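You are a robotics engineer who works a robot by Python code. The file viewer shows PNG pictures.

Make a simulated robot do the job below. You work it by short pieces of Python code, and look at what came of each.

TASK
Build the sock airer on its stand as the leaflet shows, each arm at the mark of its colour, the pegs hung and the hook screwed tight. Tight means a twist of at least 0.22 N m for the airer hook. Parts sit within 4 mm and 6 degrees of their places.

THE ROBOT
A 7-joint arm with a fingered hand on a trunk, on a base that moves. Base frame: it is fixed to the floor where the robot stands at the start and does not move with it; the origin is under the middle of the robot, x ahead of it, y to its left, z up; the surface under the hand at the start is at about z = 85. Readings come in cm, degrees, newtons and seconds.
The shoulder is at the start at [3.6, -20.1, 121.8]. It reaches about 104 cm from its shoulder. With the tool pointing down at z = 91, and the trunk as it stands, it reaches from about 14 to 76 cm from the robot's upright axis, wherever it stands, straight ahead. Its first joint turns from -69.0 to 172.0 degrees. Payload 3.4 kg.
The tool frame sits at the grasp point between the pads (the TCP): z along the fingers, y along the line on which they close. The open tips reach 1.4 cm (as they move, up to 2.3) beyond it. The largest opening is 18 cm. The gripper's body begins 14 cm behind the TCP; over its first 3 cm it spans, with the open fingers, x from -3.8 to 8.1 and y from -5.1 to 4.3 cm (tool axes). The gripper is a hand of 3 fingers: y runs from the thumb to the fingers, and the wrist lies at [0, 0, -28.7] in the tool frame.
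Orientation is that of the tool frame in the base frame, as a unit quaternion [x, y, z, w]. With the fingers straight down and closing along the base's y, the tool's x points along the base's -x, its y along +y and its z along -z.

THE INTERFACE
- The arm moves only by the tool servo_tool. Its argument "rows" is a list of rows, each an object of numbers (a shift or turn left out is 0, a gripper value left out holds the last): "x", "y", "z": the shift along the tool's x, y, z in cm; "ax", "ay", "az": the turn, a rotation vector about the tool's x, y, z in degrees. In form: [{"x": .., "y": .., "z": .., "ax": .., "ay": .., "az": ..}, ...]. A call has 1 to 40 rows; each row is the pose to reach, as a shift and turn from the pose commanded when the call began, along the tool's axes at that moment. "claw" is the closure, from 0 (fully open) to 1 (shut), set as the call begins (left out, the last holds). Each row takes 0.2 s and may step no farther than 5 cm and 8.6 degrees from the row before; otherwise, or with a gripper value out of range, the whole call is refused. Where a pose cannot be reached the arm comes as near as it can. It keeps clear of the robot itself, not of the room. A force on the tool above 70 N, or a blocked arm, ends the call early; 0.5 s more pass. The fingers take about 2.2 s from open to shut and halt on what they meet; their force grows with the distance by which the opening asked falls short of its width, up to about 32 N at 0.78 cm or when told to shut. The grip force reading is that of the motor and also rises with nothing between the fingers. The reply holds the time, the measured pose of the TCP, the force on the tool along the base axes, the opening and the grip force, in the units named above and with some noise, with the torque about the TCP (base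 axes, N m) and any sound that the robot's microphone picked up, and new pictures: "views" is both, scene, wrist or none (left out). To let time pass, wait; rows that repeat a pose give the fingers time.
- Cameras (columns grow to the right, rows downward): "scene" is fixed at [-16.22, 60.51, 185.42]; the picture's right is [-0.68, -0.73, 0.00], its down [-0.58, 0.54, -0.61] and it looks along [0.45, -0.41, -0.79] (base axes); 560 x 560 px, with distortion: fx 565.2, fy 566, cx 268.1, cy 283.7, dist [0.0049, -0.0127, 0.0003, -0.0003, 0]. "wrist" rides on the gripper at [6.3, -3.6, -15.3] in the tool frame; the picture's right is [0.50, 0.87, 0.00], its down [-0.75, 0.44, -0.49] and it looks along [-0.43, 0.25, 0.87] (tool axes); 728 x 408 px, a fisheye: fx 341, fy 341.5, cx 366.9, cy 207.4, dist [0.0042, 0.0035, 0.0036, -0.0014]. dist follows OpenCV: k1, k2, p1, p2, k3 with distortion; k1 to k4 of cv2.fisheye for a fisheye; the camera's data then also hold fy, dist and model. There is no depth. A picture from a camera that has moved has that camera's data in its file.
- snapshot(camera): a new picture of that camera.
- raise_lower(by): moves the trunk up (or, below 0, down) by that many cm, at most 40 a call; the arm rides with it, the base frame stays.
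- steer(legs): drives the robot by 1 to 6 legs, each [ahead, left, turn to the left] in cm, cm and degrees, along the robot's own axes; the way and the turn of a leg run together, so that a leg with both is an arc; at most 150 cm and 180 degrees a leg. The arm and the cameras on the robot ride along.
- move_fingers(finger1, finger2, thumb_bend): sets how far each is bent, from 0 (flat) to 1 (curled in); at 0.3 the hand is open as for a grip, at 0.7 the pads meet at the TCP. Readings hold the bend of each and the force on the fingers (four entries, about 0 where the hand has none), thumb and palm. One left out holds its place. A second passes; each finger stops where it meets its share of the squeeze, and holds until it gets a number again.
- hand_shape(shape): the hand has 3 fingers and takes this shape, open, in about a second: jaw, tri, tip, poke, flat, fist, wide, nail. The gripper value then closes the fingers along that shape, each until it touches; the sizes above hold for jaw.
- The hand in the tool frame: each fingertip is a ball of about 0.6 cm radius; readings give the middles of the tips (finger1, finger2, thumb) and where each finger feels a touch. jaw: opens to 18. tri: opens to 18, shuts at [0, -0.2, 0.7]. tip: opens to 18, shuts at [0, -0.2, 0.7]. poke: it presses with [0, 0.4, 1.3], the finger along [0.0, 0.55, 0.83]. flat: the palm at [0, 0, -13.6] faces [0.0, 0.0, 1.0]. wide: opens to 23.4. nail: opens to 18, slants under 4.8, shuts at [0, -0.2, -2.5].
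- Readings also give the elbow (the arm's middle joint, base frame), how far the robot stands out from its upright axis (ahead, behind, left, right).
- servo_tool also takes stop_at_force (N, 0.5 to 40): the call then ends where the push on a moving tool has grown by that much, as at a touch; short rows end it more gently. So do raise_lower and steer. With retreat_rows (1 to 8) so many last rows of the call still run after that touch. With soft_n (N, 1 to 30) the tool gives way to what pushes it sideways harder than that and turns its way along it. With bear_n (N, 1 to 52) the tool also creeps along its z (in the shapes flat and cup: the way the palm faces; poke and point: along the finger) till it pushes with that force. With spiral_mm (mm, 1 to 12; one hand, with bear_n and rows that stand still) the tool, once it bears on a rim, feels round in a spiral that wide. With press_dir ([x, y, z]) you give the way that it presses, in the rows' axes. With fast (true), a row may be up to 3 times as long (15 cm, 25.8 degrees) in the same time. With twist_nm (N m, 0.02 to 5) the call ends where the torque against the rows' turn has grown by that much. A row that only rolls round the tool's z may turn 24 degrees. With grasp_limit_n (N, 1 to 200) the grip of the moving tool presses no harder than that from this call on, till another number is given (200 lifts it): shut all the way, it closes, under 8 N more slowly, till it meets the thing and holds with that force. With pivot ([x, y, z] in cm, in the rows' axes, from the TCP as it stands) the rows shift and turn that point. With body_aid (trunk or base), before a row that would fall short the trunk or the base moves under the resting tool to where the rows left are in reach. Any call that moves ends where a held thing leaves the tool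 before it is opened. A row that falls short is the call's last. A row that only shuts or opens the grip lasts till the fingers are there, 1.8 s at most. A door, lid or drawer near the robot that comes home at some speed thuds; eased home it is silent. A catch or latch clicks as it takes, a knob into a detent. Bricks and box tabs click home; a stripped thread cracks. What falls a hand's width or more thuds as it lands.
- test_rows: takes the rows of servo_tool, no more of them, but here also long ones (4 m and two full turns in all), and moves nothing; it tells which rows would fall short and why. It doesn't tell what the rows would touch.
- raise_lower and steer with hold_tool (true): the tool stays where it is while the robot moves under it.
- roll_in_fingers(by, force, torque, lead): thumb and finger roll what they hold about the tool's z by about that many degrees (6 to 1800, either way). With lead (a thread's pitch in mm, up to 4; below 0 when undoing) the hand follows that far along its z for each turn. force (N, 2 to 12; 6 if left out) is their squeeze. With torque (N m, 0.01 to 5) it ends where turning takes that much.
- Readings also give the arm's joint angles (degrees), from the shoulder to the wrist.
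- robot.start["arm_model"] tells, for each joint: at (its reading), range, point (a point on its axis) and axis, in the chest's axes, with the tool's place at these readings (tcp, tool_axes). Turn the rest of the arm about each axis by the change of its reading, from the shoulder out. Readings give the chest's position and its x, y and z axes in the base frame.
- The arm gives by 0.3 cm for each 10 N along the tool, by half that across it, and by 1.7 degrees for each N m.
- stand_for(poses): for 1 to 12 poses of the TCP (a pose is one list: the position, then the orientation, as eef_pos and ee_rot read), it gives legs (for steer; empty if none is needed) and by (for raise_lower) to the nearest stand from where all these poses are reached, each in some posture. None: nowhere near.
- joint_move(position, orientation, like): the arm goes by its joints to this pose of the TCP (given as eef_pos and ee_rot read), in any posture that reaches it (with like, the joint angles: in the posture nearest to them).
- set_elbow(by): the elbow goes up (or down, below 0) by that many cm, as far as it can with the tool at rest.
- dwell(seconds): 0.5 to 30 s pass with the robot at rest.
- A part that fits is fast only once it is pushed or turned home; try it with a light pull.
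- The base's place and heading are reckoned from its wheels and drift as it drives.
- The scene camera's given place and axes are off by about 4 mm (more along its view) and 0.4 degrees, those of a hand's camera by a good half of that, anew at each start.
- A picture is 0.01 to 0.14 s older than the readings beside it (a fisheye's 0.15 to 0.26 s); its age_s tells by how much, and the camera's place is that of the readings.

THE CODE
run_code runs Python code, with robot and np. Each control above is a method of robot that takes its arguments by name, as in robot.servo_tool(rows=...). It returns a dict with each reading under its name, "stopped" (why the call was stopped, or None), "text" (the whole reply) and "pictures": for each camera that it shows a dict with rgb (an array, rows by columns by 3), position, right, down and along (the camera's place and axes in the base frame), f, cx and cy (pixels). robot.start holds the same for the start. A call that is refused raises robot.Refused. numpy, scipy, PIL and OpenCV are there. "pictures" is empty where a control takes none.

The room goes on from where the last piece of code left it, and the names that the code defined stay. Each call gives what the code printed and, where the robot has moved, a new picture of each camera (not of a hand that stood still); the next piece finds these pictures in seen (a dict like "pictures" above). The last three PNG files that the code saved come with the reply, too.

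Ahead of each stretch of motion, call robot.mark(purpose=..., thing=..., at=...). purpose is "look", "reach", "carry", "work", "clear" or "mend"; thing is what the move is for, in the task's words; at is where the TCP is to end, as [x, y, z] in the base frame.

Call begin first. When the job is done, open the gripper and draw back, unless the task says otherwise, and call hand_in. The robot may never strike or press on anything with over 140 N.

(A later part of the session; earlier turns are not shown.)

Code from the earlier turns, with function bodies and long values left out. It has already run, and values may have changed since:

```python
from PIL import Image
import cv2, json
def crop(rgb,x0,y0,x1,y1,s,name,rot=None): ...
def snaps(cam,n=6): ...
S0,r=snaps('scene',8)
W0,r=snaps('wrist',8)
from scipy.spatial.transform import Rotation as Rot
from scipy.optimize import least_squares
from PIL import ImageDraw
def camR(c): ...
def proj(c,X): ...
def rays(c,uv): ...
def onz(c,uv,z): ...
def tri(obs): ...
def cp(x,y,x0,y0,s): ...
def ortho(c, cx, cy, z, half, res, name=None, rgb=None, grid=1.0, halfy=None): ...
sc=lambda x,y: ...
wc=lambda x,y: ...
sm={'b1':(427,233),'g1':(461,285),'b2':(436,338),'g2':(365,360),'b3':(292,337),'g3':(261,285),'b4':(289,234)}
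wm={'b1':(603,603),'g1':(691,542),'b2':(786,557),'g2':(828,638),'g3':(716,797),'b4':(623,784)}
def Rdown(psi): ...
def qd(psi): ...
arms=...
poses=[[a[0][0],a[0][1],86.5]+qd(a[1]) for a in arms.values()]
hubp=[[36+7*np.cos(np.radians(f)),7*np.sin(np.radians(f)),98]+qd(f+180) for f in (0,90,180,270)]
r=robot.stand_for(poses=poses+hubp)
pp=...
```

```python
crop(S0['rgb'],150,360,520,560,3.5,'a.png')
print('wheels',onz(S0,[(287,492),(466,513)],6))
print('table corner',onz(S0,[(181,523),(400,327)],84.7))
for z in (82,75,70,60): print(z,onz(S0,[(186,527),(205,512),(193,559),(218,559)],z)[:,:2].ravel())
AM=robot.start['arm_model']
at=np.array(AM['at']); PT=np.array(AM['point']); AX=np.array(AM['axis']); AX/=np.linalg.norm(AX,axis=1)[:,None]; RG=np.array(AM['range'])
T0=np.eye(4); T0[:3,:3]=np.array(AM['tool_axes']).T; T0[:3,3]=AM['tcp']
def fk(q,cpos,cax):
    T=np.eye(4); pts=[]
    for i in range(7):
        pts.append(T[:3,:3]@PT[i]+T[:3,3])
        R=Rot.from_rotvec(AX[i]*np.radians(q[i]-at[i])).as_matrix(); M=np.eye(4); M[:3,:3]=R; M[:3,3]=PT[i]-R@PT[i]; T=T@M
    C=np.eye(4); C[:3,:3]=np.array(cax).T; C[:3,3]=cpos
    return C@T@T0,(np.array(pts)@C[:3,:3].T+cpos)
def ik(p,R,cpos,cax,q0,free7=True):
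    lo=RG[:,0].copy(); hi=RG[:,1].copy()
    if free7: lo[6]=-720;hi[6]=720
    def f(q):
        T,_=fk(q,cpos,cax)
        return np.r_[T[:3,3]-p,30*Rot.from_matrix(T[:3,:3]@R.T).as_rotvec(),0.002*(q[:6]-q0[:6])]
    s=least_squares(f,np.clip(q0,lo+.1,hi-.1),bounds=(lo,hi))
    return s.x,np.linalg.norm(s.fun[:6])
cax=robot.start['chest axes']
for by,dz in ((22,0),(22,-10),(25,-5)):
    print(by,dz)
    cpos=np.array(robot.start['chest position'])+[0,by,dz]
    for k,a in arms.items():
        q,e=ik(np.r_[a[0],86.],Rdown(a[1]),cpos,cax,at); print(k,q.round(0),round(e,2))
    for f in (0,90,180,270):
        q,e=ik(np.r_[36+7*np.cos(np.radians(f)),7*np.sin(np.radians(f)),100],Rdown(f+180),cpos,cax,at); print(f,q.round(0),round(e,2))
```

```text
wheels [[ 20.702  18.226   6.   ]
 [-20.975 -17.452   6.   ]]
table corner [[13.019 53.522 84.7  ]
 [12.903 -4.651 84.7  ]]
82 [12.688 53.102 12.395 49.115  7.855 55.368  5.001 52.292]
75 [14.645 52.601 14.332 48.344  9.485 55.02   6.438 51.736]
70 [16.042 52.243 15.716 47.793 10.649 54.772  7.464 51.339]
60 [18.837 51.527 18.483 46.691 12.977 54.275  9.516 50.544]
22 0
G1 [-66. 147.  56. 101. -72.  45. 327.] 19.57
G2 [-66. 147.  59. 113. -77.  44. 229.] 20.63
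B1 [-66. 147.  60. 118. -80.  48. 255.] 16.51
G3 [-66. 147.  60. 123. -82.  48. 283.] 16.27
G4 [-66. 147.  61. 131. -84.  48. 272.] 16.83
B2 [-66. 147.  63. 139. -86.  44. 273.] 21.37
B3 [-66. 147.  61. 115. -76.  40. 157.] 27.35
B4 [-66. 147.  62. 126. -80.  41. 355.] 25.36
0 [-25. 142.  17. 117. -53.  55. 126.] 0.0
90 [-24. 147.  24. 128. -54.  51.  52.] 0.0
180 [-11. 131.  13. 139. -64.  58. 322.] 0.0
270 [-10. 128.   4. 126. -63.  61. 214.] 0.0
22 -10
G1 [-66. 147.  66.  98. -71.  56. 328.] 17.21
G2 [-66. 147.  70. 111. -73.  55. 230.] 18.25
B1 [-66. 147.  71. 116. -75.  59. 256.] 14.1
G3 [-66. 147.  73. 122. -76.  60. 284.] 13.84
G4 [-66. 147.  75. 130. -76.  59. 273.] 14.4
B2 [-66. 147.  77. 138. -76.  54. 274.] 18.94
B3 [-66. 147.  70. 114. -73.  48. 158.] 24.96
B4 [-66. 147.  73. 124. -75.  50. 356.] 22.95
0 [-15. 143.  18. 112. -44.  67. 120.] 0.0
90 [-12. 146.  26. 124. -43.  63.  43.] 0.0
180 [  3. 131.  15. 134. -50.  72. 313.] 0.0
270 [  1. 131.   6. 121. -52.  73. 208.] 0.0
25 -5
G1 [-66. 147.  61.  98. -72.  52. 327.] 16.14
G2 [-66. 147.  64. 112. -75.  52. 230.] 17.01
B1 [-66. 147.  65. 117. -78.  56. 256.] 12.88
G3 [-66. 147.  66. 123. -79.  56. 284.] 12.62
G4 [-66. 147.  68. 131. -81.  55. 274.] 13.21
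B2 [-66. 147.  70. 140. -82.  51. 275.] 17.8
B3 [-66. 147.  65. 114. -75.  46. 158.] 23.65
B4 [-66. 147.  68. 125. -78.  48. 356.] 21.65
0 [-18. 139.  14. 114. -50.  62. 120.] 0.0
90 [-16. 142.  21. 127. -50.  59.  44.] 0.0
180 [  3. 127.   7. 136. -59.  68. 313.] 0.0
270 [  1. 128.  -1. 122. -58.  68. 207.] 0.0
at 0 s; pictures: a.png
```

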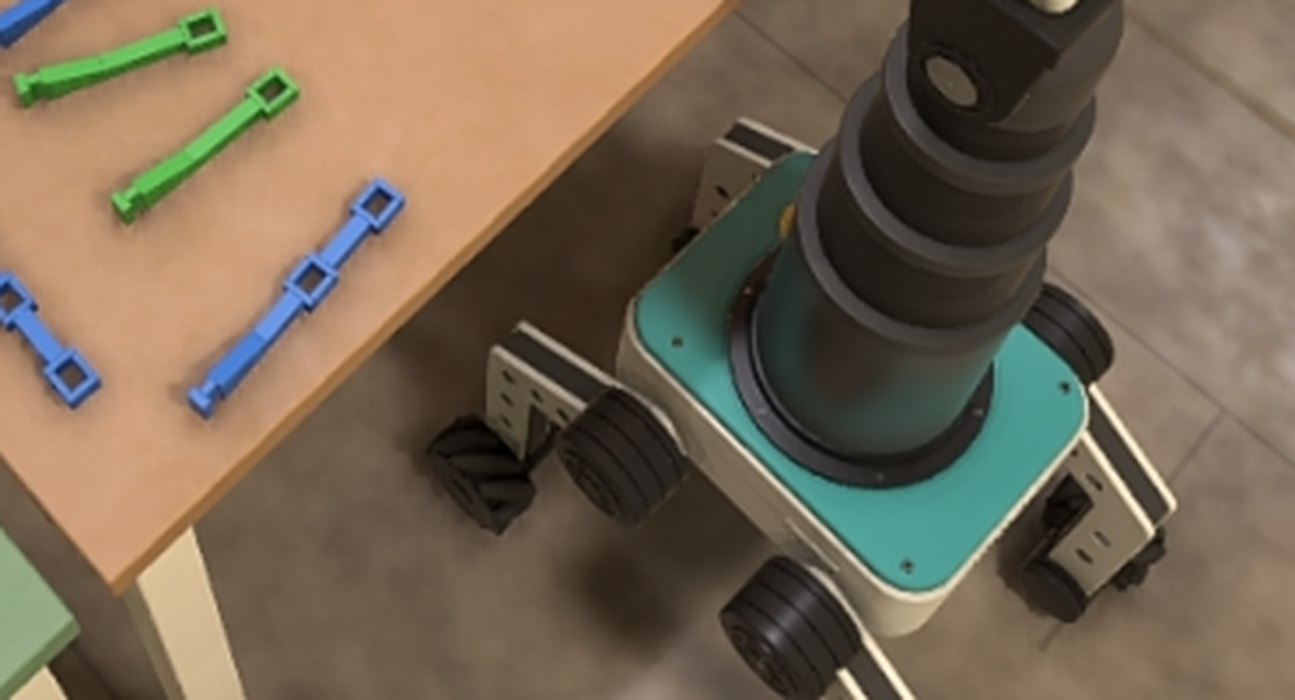

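```python
def Rz(d): return Rot.from_euler('z',d,degrees=True).as_matrix()
c0=np.array(robot.start['chest position']); cax0=np.array(robot.start['chest axes'])
def chest(bx,by,h,dz): return Rz(h)@c0+[bx,by,dz],(cax0@Rz(h).T)
rng=np.random.default_rng(0)
cpos,cx_=chest(0,22,0,-10)
for k in ('G1','B3','B2'):
    a=arms[k]; sols=[]
    for t in range(25):
        q0=rng.uniform(RG[:,0],RG[:,1]); q,e=ik(np.r_[a[0],86.],Rdown(a[1]),cpos,cx_,q0)
        if e<.1: sols.append(np.r_[q,fk(q,cpos,cx_)[1][3]])
    print(k,len(sols)); 
    for s in sols[:6]: print('  ',s.round(0))
for st in ((-3,20,30,-5),(-5,20,45,-5),(-5,25,40,-5),(-8,20,45,-10)):
    print(st); cpos,cx_=chest(*st)
    for k,a in arms.items():
        q,e=ik(np.r_[a[0],86.],Rdown(a[1]),cpos,cx_,at); print(' ',k,q.round(0),round(e,2))
    for f in (0,90,180,270):
        q,e=ik(np.r_[36+7*np.cos(np.radians(f)),7*np.sin(np.radians(f)),100],Rdown(f+180),cpos,cx_,at); print(' ',f,q.round(0),round(e,2))
```

```text
G1 8
   [ 122.  -12. -147.   60.  -26.   64.  -51.   37.   11.  128.]
   [  89.   -1.  -75.   54. -102.   99.  -36.   42.    6.  110.]
   [  74.   -6.  -59.   76.   61. -115. -200.   40.    9.  101.]
   [ 106.   -2. -112.   54.  -66.   80.  -38.   41.    6.  119.]
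   [  74.   -6.  -59.   76.   61. -115. -200.   40.    9.  101.]
   [ 110.   -2. -109.   77.  112.  -76.  163.   41.    6.  122.]
B3 10
   [  73.  -22.  -55.   62. -130.  115.  153.   37.   19.  102.]
   [  73.  -20.  -67.   82.   65. -115.   -3.   37.   18.  101.]
   [ 92. -15. -85.  83.  89. -95. 362.  40.  15. 112.]
   [  73.  -20.  -67.   82.   65. -115.  357.   37.   18.  101.]
   [103. -15. -95.  83. 101. -83. 361.  39.  15. 118.]
   [100. -14. -92.  83.  98. -87.   1.  40.  15. 116.]
B2 8
   [ 164.  -23. -120.  121.  -11.   30. -115.   16.   19.  144.]
   [  73.  -15.  -79.  134.   86. -115.  138.   38.   15.  100.]
   [101. -11. -87. 134.  96. -86. 138.  40.  13. 117.]
   [ 164.  -23. -120.  121.  -11.   30. -115.   16.   19.  144.]
   [121. -12. -93. 133. 105. -65. 494.  36.  13. 129.]
   [103. -13. -90. 112. -82.  84. 297.  40.  14. 118.]
(-3, 20, 30, -5)
  G1 [-66. 147.  50.  77. -64.  67. -28.] 0.72
  G2 [-66. 147.  58.  96. -73.  65. 243.] 3.06
  B1 [-66. 147.  59. 105. -77.  68. 273.] 0.21
  G3 [-66. 147.  62. 113. -79.  67. 304.] 1.18
  G4 [-66. 147.  65. 124. -82.  65. 296.] 3.7
  B2 [-66. 147.  67. 131. -82.  58. 296.] 10.14
  B3 [-66. 147.  60.  97. -72.  59. 170.] 9.56
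  B4 [-66. 147.  64. 112. -77.  58.  12.] 9.9
  0 [ 21. 136. -31. 125. -54.  63. 126.] 0.0
  90 [ 19. 130. -15. 136. -58.  67.  58.] 0.0
  180 [ 98. 108. -67. 144. -68. 107. -21.] 0.44
  270 [ 38. 147. -51. 133. -55.  63. 203.] 0.0
(-5, 20, 45, -5)
  G1 [-46. 142.  12.  85. -44.  52. -37.] 0.0
  G2 [-46. 147.  24. 100. -55.  50. 237.] 0.0
  B1 [-39. 147.  18. 114. -59.  44. 265.] 0.0
  G3 [-41. 147.  25. 120. -66.  46. 300.] 0.0
  G4 [-49. 147.  41. 127. -76.  53. 302.] 0.0
  B2 [-66. 147.  66. 130. -84.  65. 310.] 3.53
  B3 [-66. 147.  53.  86. -69.  67. 172.] 0.0
  B4 [-66. 147.  60. 106. -77.  67.  21.] 1.04
  0 [ 38. 147. -56. 126. -54.  63. 120.] 0.0
  90 [ 38. 147. -45. 139. -55.  62.  46.] 0.0
  180 [106. 132. -68. 144. -68. 115. -29.] 0.56
  270 [ 76. 147. -67. 131. -70.  91. 212.] 0.0
(-5, 25, 40, -5)
  G1 [-46. 143.  13.  87. -45.  52. -40.] 0.0
  G2 [-45. 147.  24. 103. -56.  49. 235.] 0.0
  B1 [-38. 146.  18. 117. -61.  44. 262.] 0.0
  G3 [-39. 147.  24. 124. -67.  44. 297.] 0.0
  G4 [-46. 147.  39. 131. -77.  51. 300.] 0.0
  B2 [-66. 147.  66. 135. -85.  65. 310.] 3.13
  B3 [-64. 147.  52.  91. -70.  66. 171.] 0.0
  B4 [-66. 147.  61. 110. -78.  67.  20.] 0.66
  0 [ 34. 147. -57. 123. -52.  61. 111.] 0.0
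  90 [ 39. 147. -48. 137. -55.  63.  38.] 0.0
  180 [ 77. 147. -62. 141. -67.  91. -52.] 0.0
  270 [ 70. 147. -67. 126. -69.  86. 202.] 0.0
(-8, 20, 45, -10)
  G1 [-43. 143.  12.  80. -40.  59. -42.] 0.0
  G2 [-41. 147.  21.  96. -49.  55. 229.] 0.0
  B1 [-33. 145.  17. 111. -53.  51. 257.] 0.0
  G3 [-32. 147.  20. 118. -55.  48. 288.] 0.0
  G4 [-36. 147.  33. 125. -63.  51. 287.] 0.0
  B2 [-66. 147.  73. 126. -79.  75. 307.] 0.78
  B3 [-60. 147.  50.  83. -63.  71. 166.] 0.0
  B4 [-61. 147.  59. 102. -71.  71.  14.] 0.0
  0 [ 36. 147. -50. 119. -49.  70. 116.] 0.0
  90 [ 38. 147. -40. 131. -49.  70.  42.] 0.0
  180 [ 68. 147. -50. 138. -58.  90. -47.] 0.0
  270 [ 66. 147. -59. 124. -63.  90. 208.] 0.0
at 0 s; pictures: none, as the robot has not moved
```

```python
qn=np.array([110,10,-105,90,-70,75,0.])
def ikm(p,R,cpos,cax,q0):
    lo=RG[:,0].copy(); hi=RG[:,1].copy(); lo[6]=-720;hi[6]=720
    def f(q):
        T,_=fk(q,cpos,cax)
        m=np.minimum(q-lo,hi-q)[:6]
        return np.r_[T[:3,3]-p,30*Rot.from_matrix(T[:3,:3]@R.T).as_rotvec(),0.01*np.maximum(30-m,0),0.0003*(q[:6]-q0[:6])]
    s=least_squares(f,np.clip(q0,lo+.1,hi-.1),bounds=(lo,hi))
    return s.x,np.linalg.norm(s.fun[:6])
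for st in ((0,20,0,0),(0,20,0,-10),(-2,20,8,-5),(-4,21,15,-5)):
    print(st); cpos,cx_=chest(*st)
    for k,a in arms.items():
        q,e=ikm(np.r_[a[0],86.],Rdown(a[1]),cpos,cx_,qn); print(' ',k,q.round(0),round(e,2),fk(q,cpos,cx_)[1][3].round(0))
    for f in (0,90,180,270):
        q,e=ikm(np.r_[36+7*np.cos(np.radians(f)),7*np.sin(np.radians(f)),100],Rdown(f+180),cpos,cx_,qn); print(' ',f,q.round(0),round(e,2),fk(q,cpos,cx_)[1][3].round(0))
```

```text
(0, 20, 0, 0)
  G1 [ 87.  -4. -91.  49. -94.  85. -37.] 0.0 [ 41.   6. 118.]
  G2 [  87.   -6.  -93.   70.  -95.   86. -126.] 0.0 [ 41.   7. 118.]
  B1 [ 87.   2. -94.  88. -95.  85. -96.] 0.0 [ 42.   2. 118.]
  G3 [ 87.   1. -95.  96. -96.  86. -65.] 0.0 [ 42.   2. 118.]
  G4 [ 87.  -3. -96. 105. -97.  86. -71.] 0.0 [ 42.   5. 118.]
  B2 [ 85. -15. -97. 107. -99.  88. -64.] 0.01 [ 39.  13. 116.]
  B3 [ 86. -20. -92.  53. -96.  86. 158.] 0.01 [ 38.  16. 117.]
  B4 [ 86. -17. -94.  79. -97.  87.   6.] 0.01 [ 39.  14. 117.]
  0 [ 119.   57. -112.  114.  -77.   85.  144.] 0.0 [ 25. -31. 131.]
  90 [ 114.   51. -103.  125.  -77.   85.   73.] 0.0 [ 29. -28. 131.]
  180 [ 127.   67. -114.  138.  -76.   85.  -22.] 0.01 [ 19. -34. 131.]
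  270 [ 128.   74. -118.  125.  -79.   89. -131.] 0.0 [ 16. -36. 128.]
(0, 20, 0, -10)
  G1 [ 101.   -4. -101.   50.  -77.   86.  -37.] 0.0 [ 41.   6. 116.]
  G2 [ 101.   -5.  -96.   71.  -80.   86. -126.] 0.0 [ 41.   7. 117.]
  B1 [101.   2. -95.  89. -82.  85. -96.] 0.0 [ 42.   2. 117.]
  G3 [101.   1. -94.  97. -82.  85. -65.] 0.0 [ 42.   2. 117.]
  G4 [101.  -2. -92. 106. -83.  85. -71.] 0.0 [ 41.   5. 117.]
  B2 [105. -16. -92. 108. -80.  81. -64.] 0.0 [ 39.  13. 120.]
  B3 [101. -20. -97.  55. -79.  87. 158.] 0.01 [ 38.  16. 116.]
  B4 [101. -17. -93.  80. -81.  86.   6.] 0.01 [ 39.  14. 117.]
  0 [ 136.   54. -119.  110.  -65.   89.  140.] 0.0 [ 23. -29. 128.]
  90 [ 136.   48. -114.  121.  -61.   85.   65.] 0.0 [ 25. -27. 130.]
  180 [ 143.   64. -114.  133.  -61.   92.  -26.] 0.0 [ 17. -34. 126.]
  270 [ 142.   70. -119.  120.  -68.   98. -132.] 0.0 [ 15. -35. 123.]
(-2, 20, 8, -5)
  G1 [ 95.   6. -97.  53. -84.  85. -35.] 0.0 [ 43.   5. 117.]
  G2 [  94.    4.  -96.   74.  -87.   85. -124.] 0.0 [ 42.   7. 118.]
  B1 [ 107.    9. -110.   91.  -76.   72.  -96.] 0.0 [ 42.   3. 125.]
  G3 [ 108.    7. -109.   99.  -78.   71.  -65.] 0.0 [ 42.   4. 126.]
  G4 [ 95.   6. -95. 108. -90.  85. -69.] 0.0 [ 43.   5. 118.]
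  B2 [ 94.  -8. -94. 110. -90.  86. -61.] 0.0 [ 40.  14. 117.]
  B3 [ 94. -10. -95.  58. -87.  86. 160.] 0.0 [ 40.  16. 117.]
  B4 [ 94.  -8. -94.  82. -89.  86.   8.] 0.0 [ 40.  14. 117.]
  0 [ 132.   65. -119.  114.  -73.   90.  143.] 0.0 [ 24. -31. 128.]
  90 [ 133.   58. -116.  125.  -69.   85.   70.] 0.0 [ 27. -28. 130.]
  180 [ 141.   75. -119.  137.  -69.   94.  -22.] 0.01 [ 19. -34. 125.]
  270 [ 139.   82. -119.  124.  -76.  100. -130.] 0.0 [ 16. -36. 122.]
(-4, 21, 15, -5)
  G1 [ 102.   14. -113.   58.  -71.   77.  -35.] 0.0 [ 43.   6. 122.]
  G2 [ 105.   11. -112.   78.  -74.   74. -125.] 0.0 [ 42.   8. 124.]
  B1 [ 107.   18. -112.   95.  -77.   72.  -95.] 0.0 [ 42.   3. 125.]
  G3 [ 108.   17. -111.  103.  -79.   71.  -64.] 0.0 [ 42.   4. 126.]
  G4 [ 109.   13. -109.  112.  -81.   70.  -69.] 0.0 [ 42.   7. 126.]
  B2 [ 94.   1. -94. 113. -90.  85. -60.] 0.0 [ 41.  15. 118.]
  B3 [ 94.  -0. -96.  63. -86.  86. 162.] 0.0 [ 41.  16. 117.]
  B4 [ 94.   1. -95.  86. -88.  85.  10.] 0.0 [ 41.  15. 117.]
  0 [ 135.   75. -120.  114.  -76.   96. -218.] 0.0 [ 24. -30. 124.]
  90 [ 136.   68. -119.  126.  -71.   91.   69.] 0.0 [ 27. -27. 127.]
  180 [ 141.   86. -116.  137.  -72.  103.  -23.] 0.01 [ 19. -33. 120.]
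  270 [  26.  112.  -17.  124.  -69.   86. -139.] 0.0 [ 12. -33. 130.]
at 0 s; pictures: none, as the robot has not moved
```

```python
LOG=[]
def show(r,keys=('stopped','clock','eef_pos','wrist_force','wrist_torque','opening','grip_force','joint angles')):
    R=Rot.from_quat(r['ee_rot']).as_matrix()
    print({k:r.get(k) for k in keys},'psi %.2f tiltz'%np.degrees(np.arctan2(R[1,0],R[0,0])),np.degrees(R[:2,2]).round(2))
robot.mark(purpose='reach',thing='the airer arms',at=[38.9,1.3,121.7])
r=robot.steer(legs=[[-1,19,6]]); print(r['text'])
W1,_=snaps('wrist',6); S1,_=snaps('scene',6); r1=r
print({a:b for a,b in W1.items() if a!='rgb'})
print(_.keys())
```

```text
clock: 2.2
eef_pos: [38.78, 1.11, 121.7]
ee_rot: [-0.051, 0.999, 0.0, 0.0]
wrist_force: [-0.4, 0.7, 0.1]
wrist_torque: [0.0, -0.02, 0.05]
opening: 17.97
grip_force: 0.1
shape: jaw
bend: [0.3, 0.3, 0.3]
finger forces: [0.1, 0.0, 0.0, 0.0, 0.0, 0.0]
fingertips: [[8.36, 4.87, 0.75], [-8.27, 4.74, 0.72], [0.03, -9.6, 0.63]]
joint angles: [-2.2, 143.5, 21.0, 109.1, -36.4, 81.9, 118.3]
elbow: [11.47, -21.96, 153.14]
trunk travel left (down, up): [-32.5, 21.7]
robot x, y, heading: [-2.39, 19.0, 6.0]
stands out: [48.0, 27.6, 26.2, 51.0]
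chest position: [-0.17, 18.43, 121.92]
chest axes: [[0.9933, 0.1017, -0.0542], [-0.1016, 0.9948, 0.0038], [0.0543, 0.0018, 0.9985]]
{'position': array([ 32.83,  -3.05, 136.94]), 'right': array([-0.585,  0.811,  0.   ]), 'down': array([0.707, 0.509, 0.491]), 'along': array([ 0.398,  0.288, -0.871]), 'f': 341.0, 'cx': 366.9, 'cy': 207.4, 'fy': 341.5, 'dist': array([ 0.004,  0.004,  0.004, -0.001]), 'model': 'fisheye', 'age_s': 0.227}
dict_keys(['stopped', 'text', 'taken', 'pictures'])
at 2 s; pictures: scene, wrist
```

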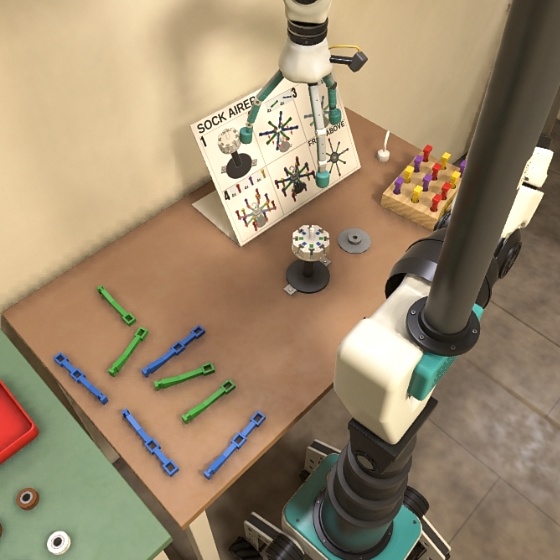

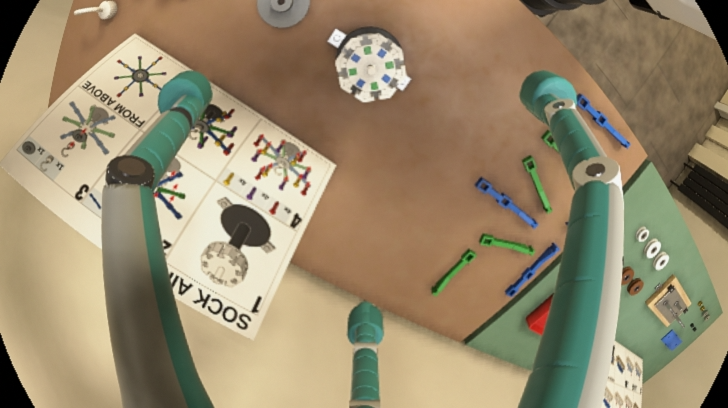

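```python
ortho(W1,36,0,97.4,5.5,0.011,'a.png',grid=1)
def planeview(c,O,ex,ey,w,h,res,name=None):
    n=int(h/res); m=int(w/res)
    V,U=np.meshgrid((np.arange(n)+.5)*res,(np.arange(m)+.5)*res,indexing='ij')
    X=np.array(O)+U.reshape(-1,1)*ex+V.reshape(-1,1)*ey
    uv=proj(c,X).astype(np.float32).reshape(n,m,2)
    im=Image.fromarray(cv2.remap(c['rgb'],uv[...,0],uv[...,1],cv2.INTER_CUBIC))
    if name: im.save(name)
    return im
O=np.array([67.8,5.3,111.3]); ex=np.array([-0.3,-42.3,0]); ex/=np.linalg.norm(ex); ey=np.array([52.95,5.3,84.7])-O; ey/=np.linalg.norm(ey)
planeview(W0,O,ex,ey,42.3,30.5,0.028,'b.png')
crop(W1['rgb'],420,80,640,310,5,'c.png')
```

```text
at 2 s; pictures: a.png, b.png, c.png
```

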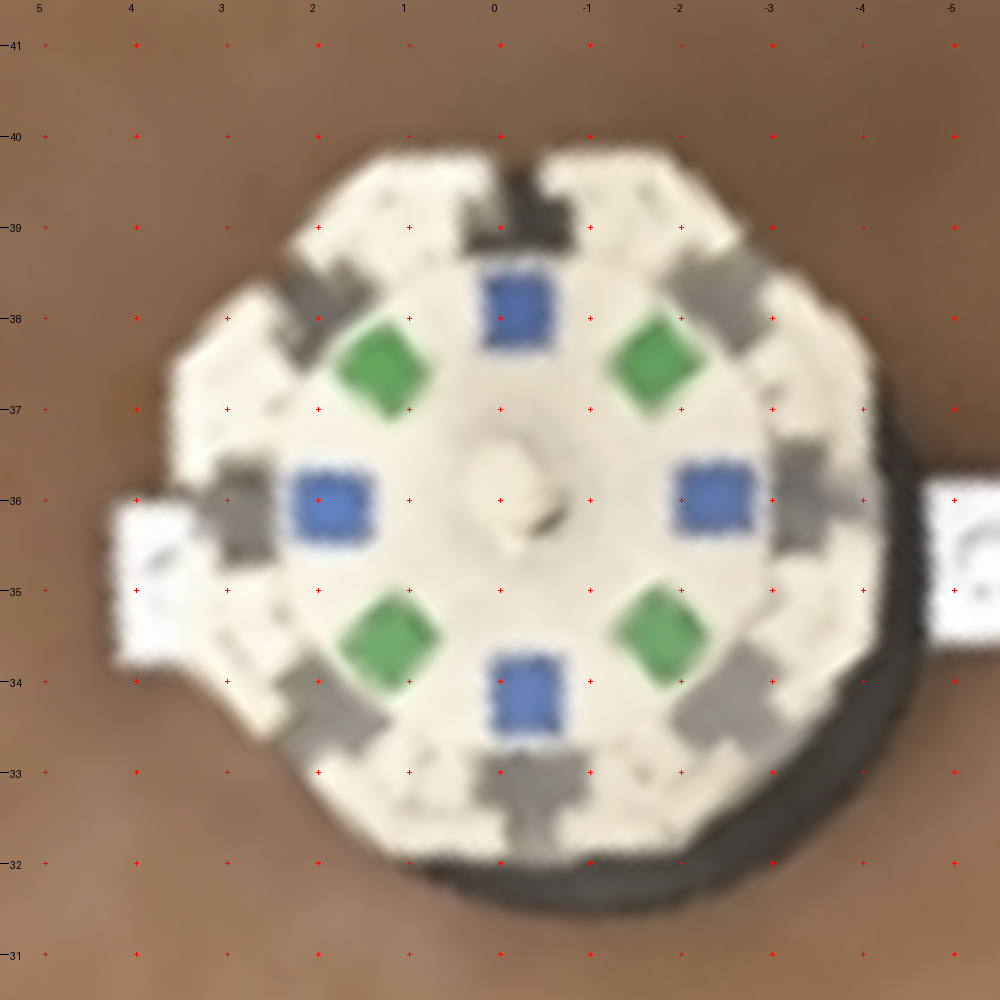

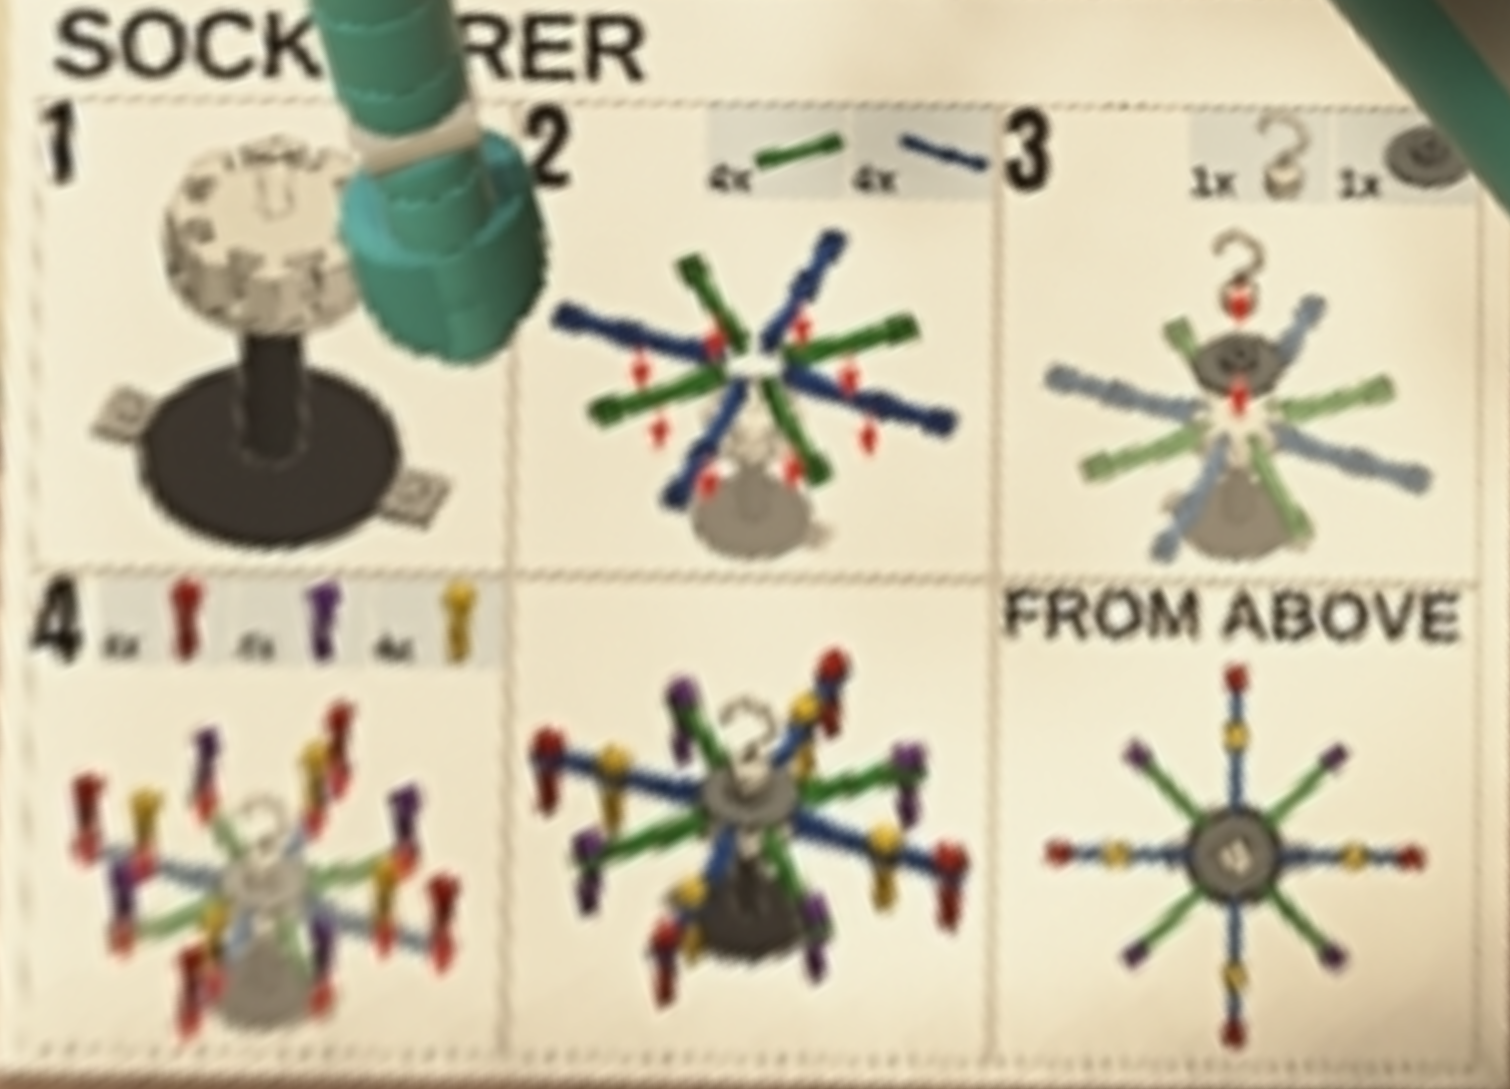

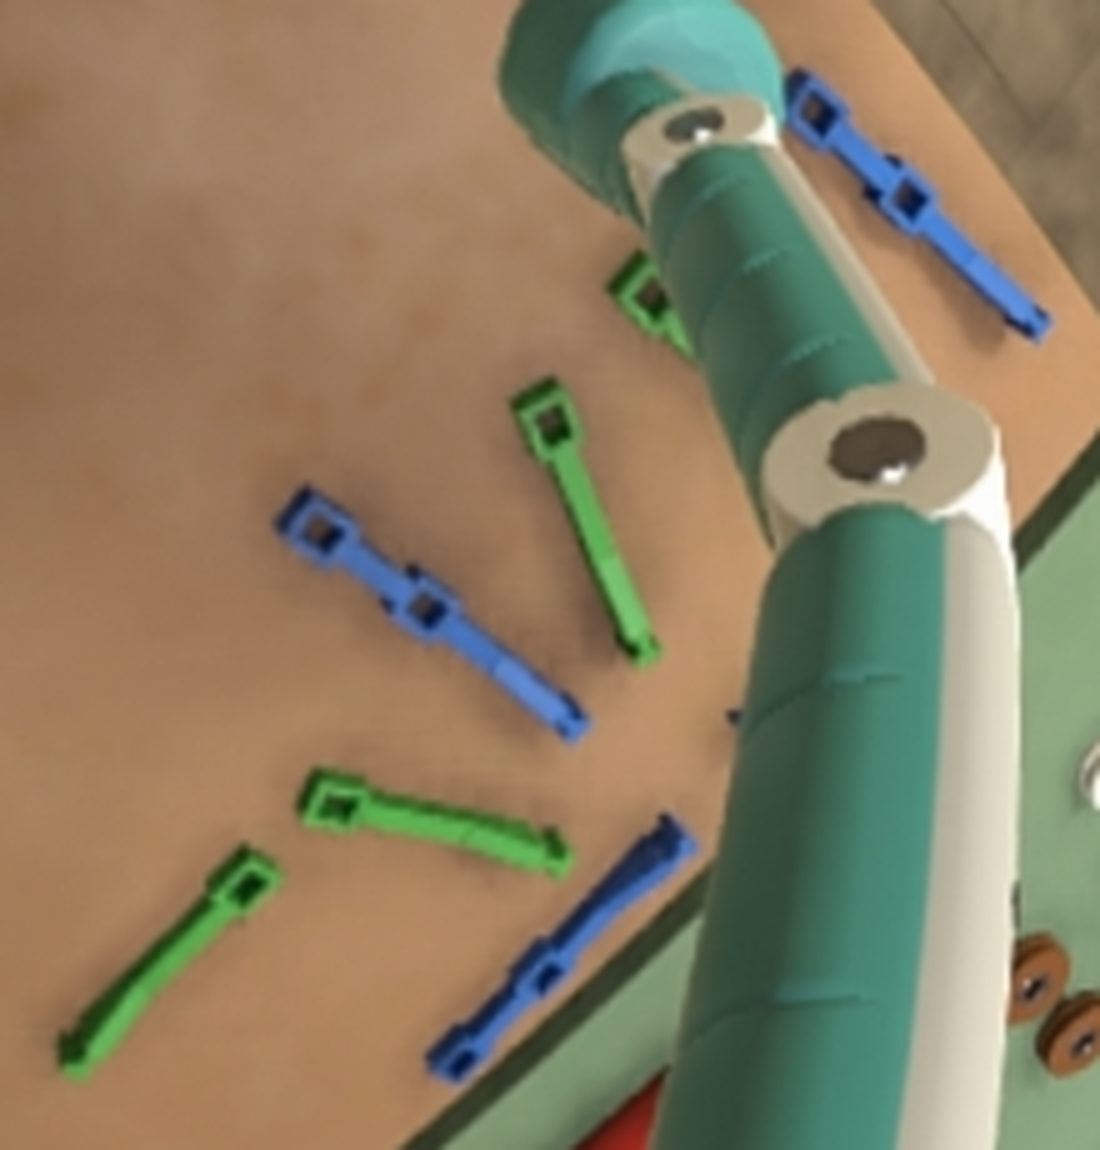

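```python
cpos=np.array(r1['chest position']); cx_=np.array(r1['chest axes'])
qs=np.array(r1['joint angles'])
for k in ('G3',):
    a=arms[k]
    q,e=ikm(np.r_[a[0],100.],Rdown(a[1]),cpos,cx_,qn); print(q.round(0),e)
    for t in np.linspace(0,1,11):
        T,pts=fk(qs+(q-qs)*t,cpos,cx_); print(round(t,1),T[:3,3].round(0),T[:3,2].round(2),pts[3].round(0),pts[5].round(0))
for f in (2,47,92,137,182,227,272,317):
    qq,e=ikm(np.r_[36+7*np.cos(np.radians(f)),7*np.sin(np.radians(f)),99],Rdown(f+180),cpos,cx_,qn); print(' ',f,qq.round(0),round(e,2),fk(qq,cpos,cx_)[1][3].round(0))
```

```text
[107.   6. -95.  95. -76.  85. -66.] 0.0001891194877141441
0.0 [ 38.   2. 122.] [ 0. -0. -1.] [ 12. -22. 153.] [ 38.   2. 151.]
0.1 [ 40.  -6. 123.] [ 0.09  0.18 -0.98] [  7. -30. 147.] [ 37. -11. 151.]
0.2 [ 41. -10. 120.] [ 0.14  0.36 -0.92] [  5. -35. 139.] [ 37. -21. 147.]
0.3 [ 42. -11. 116.] [ 0.13  0.52 -0.84] [  7. -38. 130.] [ 38. -25. 140.]
0.4 [ 44.  -6. 112.] [ 0.08  0.65 -0.76] [ 11. -39. 122.] [ 42. -25. 134.]
0.5 [ 46.   1. 109.] [-0.03  0.72 -0.7 ] [ 18. -36. 116.] [ 47. -19. 129.]
0.6 [ 46.  11. 108.] [-0.16  0.71 -0.69] [ 26. -31. 113.] [ 50.  -9. 127.]
0.7 [ 44.  21. 107.] [-0.27  0.62 -0.74] [ 33. -24. 114.] [ 51.   3. 128.]
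0.8 [ 40.  29. 106.] [-0.3   0.45 -0.84] [ 39. -16. 118.] [ 49.  16. 130.]
0.9 [ 37.  35. 103.] [-0.21  0.24 -0.95] [ 42.  -7. 124.] [ 43.  28. 130.]
1.0 [ 35.  37. 100.] [ 0. -0. -1.] [ 41.   2. 131.] [ 35.  37. 129.]
  2 [ 120.   61. -114.  115.  -79.   85.  144.] 0.0 [ 26. -31. 130.]
  47 [ 115.   56. -108.  118.  -79.   85.  108.] 0.0 [ 29. -29. 130.]
  92 [ 114.   55. -105.  126.  -79.   85.   73.] 0.0 [ 30. -28. 130.]
  137 [ 117.   60. -106.  135.  -78.   85.   31.] 0.0 [ 27. -31. 130.]
  182 [ 128.   71. -117.  139.  -78.   86.  -22.] 0.01 [ 20. -35. 129.]
  227 [ 129.   80. -118.  134.  -80.   92.  -78.] 0.0 [ 16. -37. 126.]
  272 [ 128.   79. -118.  126.  -81.   91. -131.] 0.0 [ 17. -37. 127.]
  317 [ 125.   70. -118.  118.  -80.   87. -176.] 0.0 [ 21. -34. 129.]
at 2 s; pictures: none, as the robot has not moved
```

```python
q,e=ikm(np.r_[35.2,37.2,108.],Rdown(70),cpos,cx_,qn); print(q.round(0))
robot.mark(purpose='reach',thing='green arm',at=[35.2,37.2,108])
r=robot.joint_move(position=[35.2,37.2,108.],orientation=qd(70),like=[float(x) for x in q]); print(r['text'])
W2,_=snaps('wrist',6); r2=r
```

```text
[119.   6. -97.  92. -64.  85. -71.]
Traceback (most recent call last):
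  File "code11", line 4, in <module>
    r=robot.joint_move(position=[35.2,37.2,108.],orientation=qd(70),like=[float(x) for x in q]); print(r['text'])
Refused: it found no way there; nothing moved
at 2 s; pictures: scene, wrist
```

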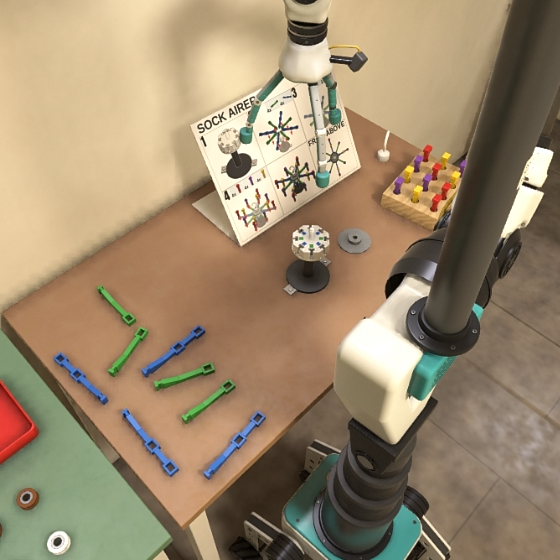

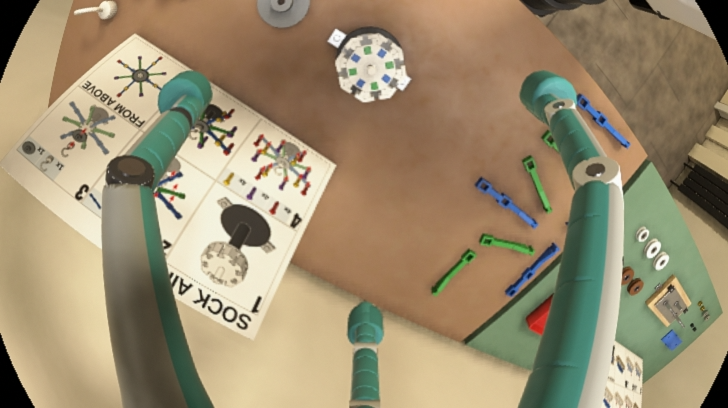

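```python
from scipy.spatial.transform import Slerp
def pose_of(r): return np.array(r['eef_pos'],float),Rot.from_quat(r['ee_rot']).as_matrix()
def row(p0,R0,p,R):
    d=R0.T@(np.array(p)-p0); w=np.degrees(Rot.from_matrix(R0.T@R).as_rotvec())
    return dict(x=float(d[0]),y=float(d[1]),z=float(d[2]),ax=float(w[0]),ay=float(w[1]),az=float(w[2]))
p0,R0=pose_of(r1)
rows=[row(p0,R0,p0+(np.array([35.2,37.2,100])-p0)*t,Rdown(186+(430-186)*t)) for t in np.linspace(0,1,9)[1:]]
print(robot.test_rows(rows=rows)['text'])
rows=[row(p0,R0,p0+(np.array([32,49,100])-p0)*t,Rdown(186+(360-186)*t)) for t in np.linspace(0,1,9)[1:]]
print(robot.test_rows(rows=rows)['text'])
rows=[row(p0,R0,p0+(np.array([45,51,90])-p0)*t,Rdown(186)) for t in np.linspace(0,1,9)[1:]]
print(robot.test_rows(rows=rows)['text'])
for k,a in arms.items():
    print(k,robot.stand_for(poses=[[a[0][0],a[0][1],86.]+qd(a[1])])['text'].replace('\n',' '))
```

```text
would fall short: row 5, 6, 7, 8 (row 5: joint 2 at its end (1 is at the shoulder); short by 5.0 cm and 28.0 degrees; another posture of the arm reaches the last pose; with body_aid the robot looks for a place from which the rows are in reach)
fingertips at the last pose, as now bent (base frame): [[42.4, 43.5, 99.3], [36.7, 27.9, 99.3], [26.0, 40.6, 99.3]]
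would fall short: row 4, 5, 6, 7, 8 (row 4: joint 2 at its end (1 is at the shoulder); short by 6.4 cm and 21.0 degrees; another posture of the arm reaches the last pose; with body_aid the robot looks for a place from which the rows are in reach)
fingertips at the last pose, as now bent (base frame): [[40.1, 44.3, 99.3], [23.5, 44.3, 99.3], [31.9, 58.7, 99.3]]
would fall short: row 3, 4, 5, 6, 7, 8 (row 3: joint 2 at its end (1 is at the shoulder); short by 0.8 cm and 0.0 degrees; another posture of the arm reaches the last pose; with body_aid the robot looks for a place from which the rows are in reach)
fingertips at the last pose, as now bent (base frame): [[36.1, 55.0, 89.3], [52.6, 56.7, 89.3], [45.8, 41.6, 89.3]]
G1 legs: [[7.5, 0.0, 0.0]] by: -10.0
G2 legs: [] by: -10.0
B1 legs: [] by: 0.0
G3 legs: [] by: 0.0
G4 legs: [] by: 0.0
B2 legs: [] by: 0.0
B3 legs: [[7.5, 0.0, 0.0]] by: -10.0
B4 legs: [] by: 0.0
at 2 s; pictures: scene, wrist
```

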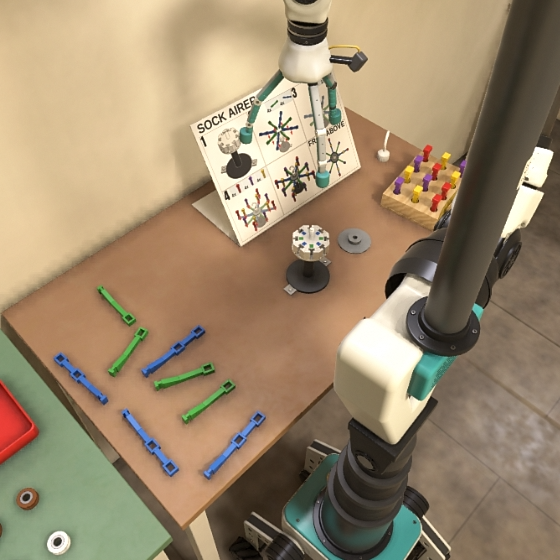

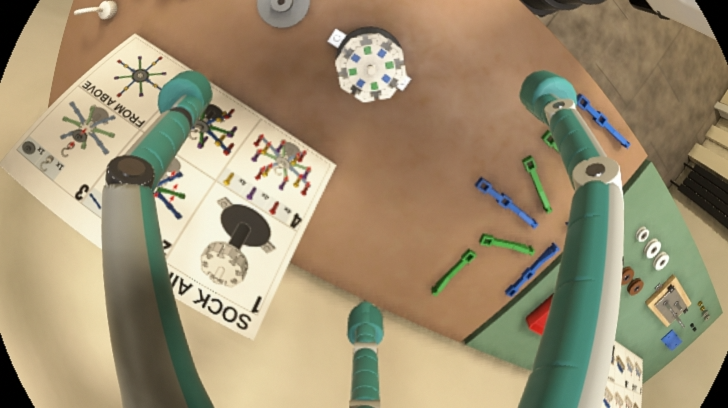

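```python
def jm_eval(p,psi,like):
    q,e=ik(np.array(p,float),Rdown(psi),cpos,cx_,np.array(like,float),free7=False)
    ts=np.linspace(0,1,21); TT=[fk(qs+(q-qs)*t,cpos,cx_) for t in ts]
    X=np.array([T[0][:3,3] for T in TT]); L=X[0]+(X[-1]-X[0])*ts[:,None]
    tilt=max(np.degrees(np.arccos(-T[0][2,2])) for T in TT)
    print(p,psi,q.round(0),round(e,2),'dev',np.linalg.norm(X-L,axis=1).max().round(1),'minz',X[:,2].min().round(1),'tilt',round(tilt), 'elb',TT[-1][1][3].round(0))
    return q
for p,psi in (([35.2,37.2,108],70),([36,25,110],20),([37,15,110],330),([38,10,108],300),([40,20,108],0)):
    for like in ([119,10,-97,92,-64,85,0],[90,20,-70,100,-90,100,0],[140,20,-120,100,-50,70,0]):
        jm_eval(p,psi,like)
```

```text
[35.2, 37.2, 108] 70 [119.   6. -97.  92. -64.  85. -71.] 0.0 dev 23.1 minz 108.0 tilt 52 elb [ 38.   2. 138.]
[35.2, 37.2, 108] 70 [ 97.   3. -72.  91. -85. 108. -65.] 0.0 dev 25.7 minz 107.9 tilt 41 elb [ 42.   4. 126.]
[35.2, 37.2, 108] 70 [ 135.    3. -116.   94.  -46.   70.  -81.] 0.0 dev 21.0 minz 108.0 tilt 62 elb [ 33.   3. 147.]
[36, 25, 110] 20 [121.  25. -97. 106. -64.  88. -25.] 0.0 dev 18.6 minz 110.0 tilt 45 elb [ 37. -11. 139.]
[36, 25, 110] 20 [ 97.  20. -68. 105. -80. 111. -17.] 0.0 dev 20.5 minz 109.4 tilt 35 elb [ 41.  -8. 125.]
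[36, 25, 110] 20 [ 140.   21. -120.  108.  -49.   72.  -36.] 0.0 dev 17.0 minz 110.0 tilt 54 elb [ 31.  -9. 148.]
[37, 15, 110] 330 [122.  40. -99. 114. -65.  91.  18.] 0.0 dev 16.4 minz 110.0 tilt 38 elb [ 33. -21. 137.]
[37, 15, 110] 330 [ 95.  36. -65. 113. -78. 113.  26.] 0.0 dev 17.7 minz 109.2 tilt 29 elb [ 38. -18. 124.]
[37, 15, 110] 330 [ 144.   35. -125.  115.  -53.   74.    8.] 0.0 dev 15.1 minz 110.0 tilt 48 elb [ 28. -19. 146.]
[38, 10, 108] 300 [ 122.   49. -101.  117.  -68.   91.   43.] 0.0 dev 16.0 minz 108.0 tilt 34 elb [ 31. -25. 135.]
[38, 10, 108] 300 [ 92.  45. -65. 116. -79. 112.  49.] 0.0 dev 16.9 minz 107.4 tilt 24 elb [ 35. -23. 123.]
[38, 10, 108] 300 [ 145.   42. -130.  118.  -57.   75.   33.] 0.0 dev 14.7 minz 108.0 tilt 44 elb [ 26. -23. 144.]
[40, 20, 108] 0 [ 120.   32. -101.  107.  -67.   88.  -12.] 0.0 dev 18.4 minz 108.0 tilt 41 elb [ 36. -16. 137.]
[40, 20, 108] 0 [ 94.  29. -69. 106. -83. 111.  -6.] 0.0 dev 20.3 minz 107.2 tilt 31 elb [ 40. -13. 124.]
[40, 20, 108] 0 [ 139.   27. -125.  108.  -53.   71.  -22.] 0.0 dev 16.6 minz 108.0 tilt 51 elb [ 31. -13. 146.]
at 2 s; pictures: none, as the robot has not moved
```

```python
robot.mark(purpose='reach',thing='green arm',at=[36,25,112])
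for p,psi,like in (([36,25,112],20,[125,24,-102,106,-60,85,-27]),([37,15,112],330,[125,40,-102,114,-62,88,16])):
    try:
        r=robot.joint_move(position=p,orientation=qd(psi),like=like); print(r['text']); break
    except robot.Refused as e: print(e)
W2,_=snaps('wrist',6); r2=r
```

```text
it found no way there; nothing moved
it found no way there; nothing moved
at 2 s; pictures: scene, wrist
```

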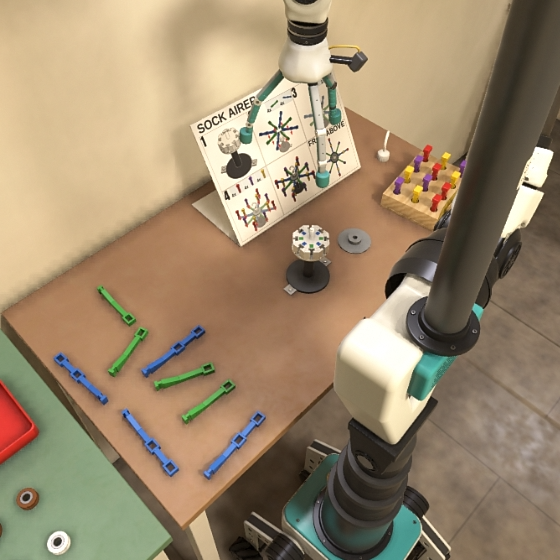

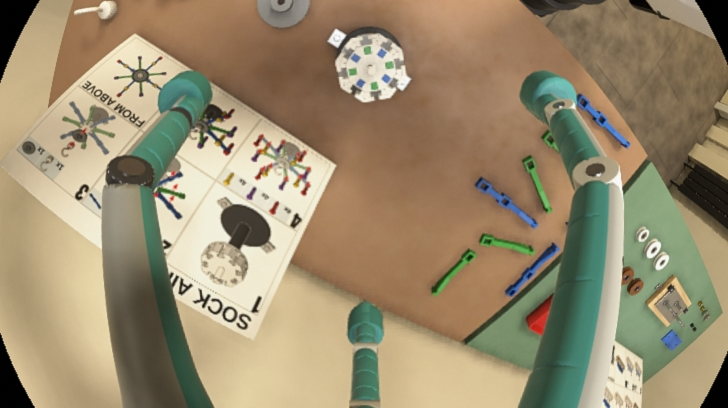

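```python
cands=[([35.2,37.2,110],70,None),([36,25,112],20,[97,20,-68,105,-80,111,-17]),([37,15,112],330,[95,36,-65,113,-78,113,26]),([38,10,112],270,[95,45,-65,116,-79,112,75]),([38,10,112],200,[110,48,-85,116,-72,100,135])]
for p,psi,like in cands:
    robot.mark(purpose='reach',thing='green arm',at=p)
    try:
        kw={} if like is None else dict(like=like)
        r=robot.joint_move(position=p,orientation=qd(psi),**kw); print(p,r['text']); break
    except robot.Refused as e: print(p,e)
```

```text
[35.2, 37.2, 110] it found no way there; nothing moved
[36, 25, 112] it found no way there; nothing moved
[37, 15, 112] clock: 7.9
eef_pos: [37.02, 15.03, 111.99]
ee_rot: [0.966, -0.257, -0.001, 0.0]
wrist_force: [0.6, -1.1, 0.0]
wrist_torque: [-0.02, -0.01, 0.0]
opening: 17.97
grip_force: 0.1
shape: jaw
bend: [0.3, 0.3, 0.3]
finger forces: [0.0, 0.1, 0.0, 0.0, 0.1, 0.0]
fingertips: [[8.36, 4.87, 0.75], [-8.27, 4.74, 0.72], [0.03, -9.6, 0.63]]
joint angles: [107.9, 37.8, -77.6, 112.0, -70.4, 105.2, 23.8]
elbow: [36.76, -18.48, 130.7]
trunk travel left (down, up): [-32.5, 21.7]
robot x, y, heading: [-2.39, 19.0, 6.0]
stands out: [49.6, 27.5, 26.2, 49.1]
chest position: [-0.05, 18.65, 121.83]
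chest axes: [[0.9932, 0.1017, -0.056], [-0.1016, 0.9948, 0.0035], [0.0561, 0.0022, 0.9984]]
at 8 s; pictures: scene, wrist
```

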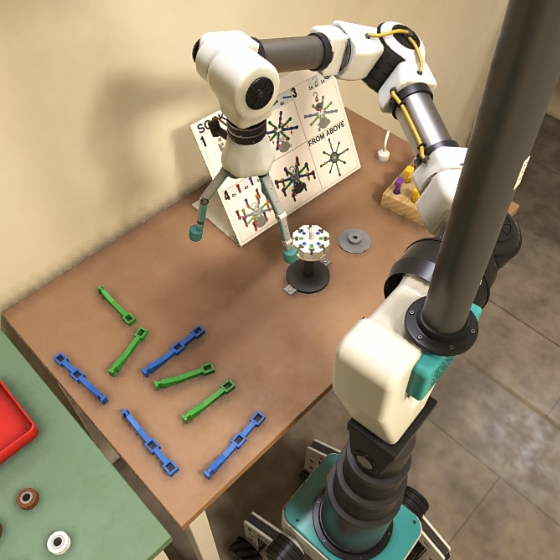

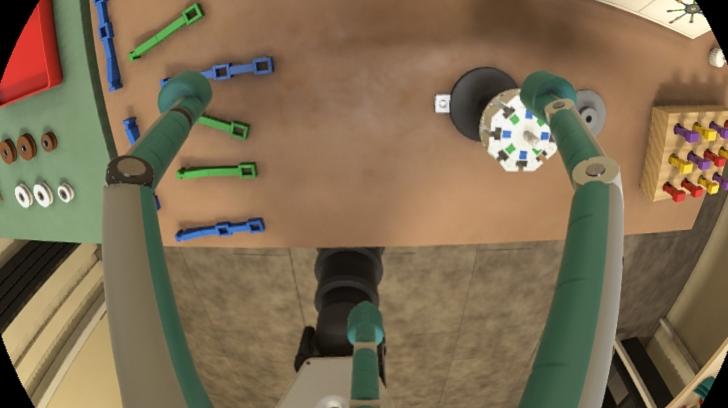

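```python
W2,_=snaps('wrist',6); r2=r
class St: pass
st=St(); st.r=r; st.p=np.array([37.,15,112]); st.R=Rdown(330)
def psi_of(R): return np.degrees(np.arctan2(R[1,0],R[0,0]))
def plan(wps,v=4.0,w=8.0,ease=True,minrows=2):
    """smooth rows through way points [(p,R)...] from the commanded pose"""
    Ps=[st.p]+[np.array(a,float) for a,b in wps]; Rs=[st.R]+[b for a,b in wps]
    # dense polyline
    DP=[];DR=[];seg=[]
    for i in range(len(Ps)-1):
        rv=Rot.from_matrix(Rs[i].T@Rs[i+1]).as_rotvec()
        c=max(np.linalg.norm(Ps[i+1]-Ps[i])/v,np.degrees(np.linalg.norm(rv))/w,1e-6); seg.append((c,rv))
    C=np.r_[0,np.cumsum([s[0] for s in seg])]; tot=C[-1]
    n=max(minrows,int(np.ceil(tot+(1.0 if ease else 0))))
    wt=np.ones(n)
    if ease and n>2: wt[0]=wt[-1]=0.5
    s=np.cumsum(wt)/wt.sum()*tot
    out=[]
    for x in s:
        i=min(np.searchsorted(C,x-1e-9)-1,len(seg)-1); i=max(i,0); t=min((x-C[i])/seg[i][0],1)
        out.append((Ps[i]+(Ps[i+1]-Ps[i])*t,Rs[i]@Rot.from_rotvec(seg[i][1]*t).as_matrix()))
    return out
def run(poses,**kw):
    for i in range(0,len(poses),40):
        ch=poses[i:i+40]
        r=robot.servo_tool(rows=[row(st.p,st.R,p,R) for p,R in ch],**kw)
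        st.r=r; LOG.append(r)
        if r['stopped'] or 'bear_n' in kw or 'soft_n' in kw:
            st.p,st.R=pose_of(r)
            if r['stopped']: print('STOPPED',r['stopped']); break
        else: st.p,st.R=np.array(ch[-1][0],float),ch[-1][1]
    return r
def go(wps,v=4.0,w=8.0,minrows=2,**kw): return run(plan(wps,v,w,minrows=minrows),**kw)
def test(poses):
    if len(poses)>40: poses=[poses[int(i)] for i in np.linspace(0,len(poses)-1,40)]
    return robot.test_rows(rows=[row(st.p,st.R,p,R) for p,R in poses])['text'].split('\n')[0]
def lin(p0,a0,p1,a1,n=6): return [(np.array(p0)+(np.array(p1)-np.array(p0))*t,Rdown(a0+(a1-a0)*t)) for t in np.linspace(0,1,n+1)[1:]]
un={'G1':360,'G2':472,'B1':452,'G3':430,'G4':449,'B2':457,'B3':186,'B4':360}
dest={'G1':227,'G2':497,'B1':452,'G3':407,'G4':317,'B2':362,'B3':182,'B4':272}
for k,a in arms.items():
    pk=np.r_[a[0],86.]; f=np.radians(dest[k]-180); pl=np.r_[36+7*np.cos(f),7*np.sin(f),97]
    ps=lin(st.p,330,pk+[0,0,10],un[k])+lin(pk+[0,0,10],un[k],pk,un[k],2)+lin(pk,un[k],pk+[0,0,10],un[k],2)+lin(pk+[0,0,10],un[k],pl+[0,0,6],dest[k],8)+lin(pl+[0,0,6],dest[k],pl,dest[k],2)
    print(k,test(ps))
```

```text
G1 every row is in reach
G2 would fall short: row 19, 20 (row 19: joint 6, 7 at its end (1 is at the shoulder); short by 3.0 cm and 1.0 degrees; another posture of the arm reaches the last pose; with body_aid the robot looks for a place from which the rows are in reach)
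B1 every row is in reach
G3 every row is in reach
G4 every row is in reach
B2 every row is in reach
B3 every row is in reach
B4 every row is in reach
at 8 s; pictures: scene, wrist
```

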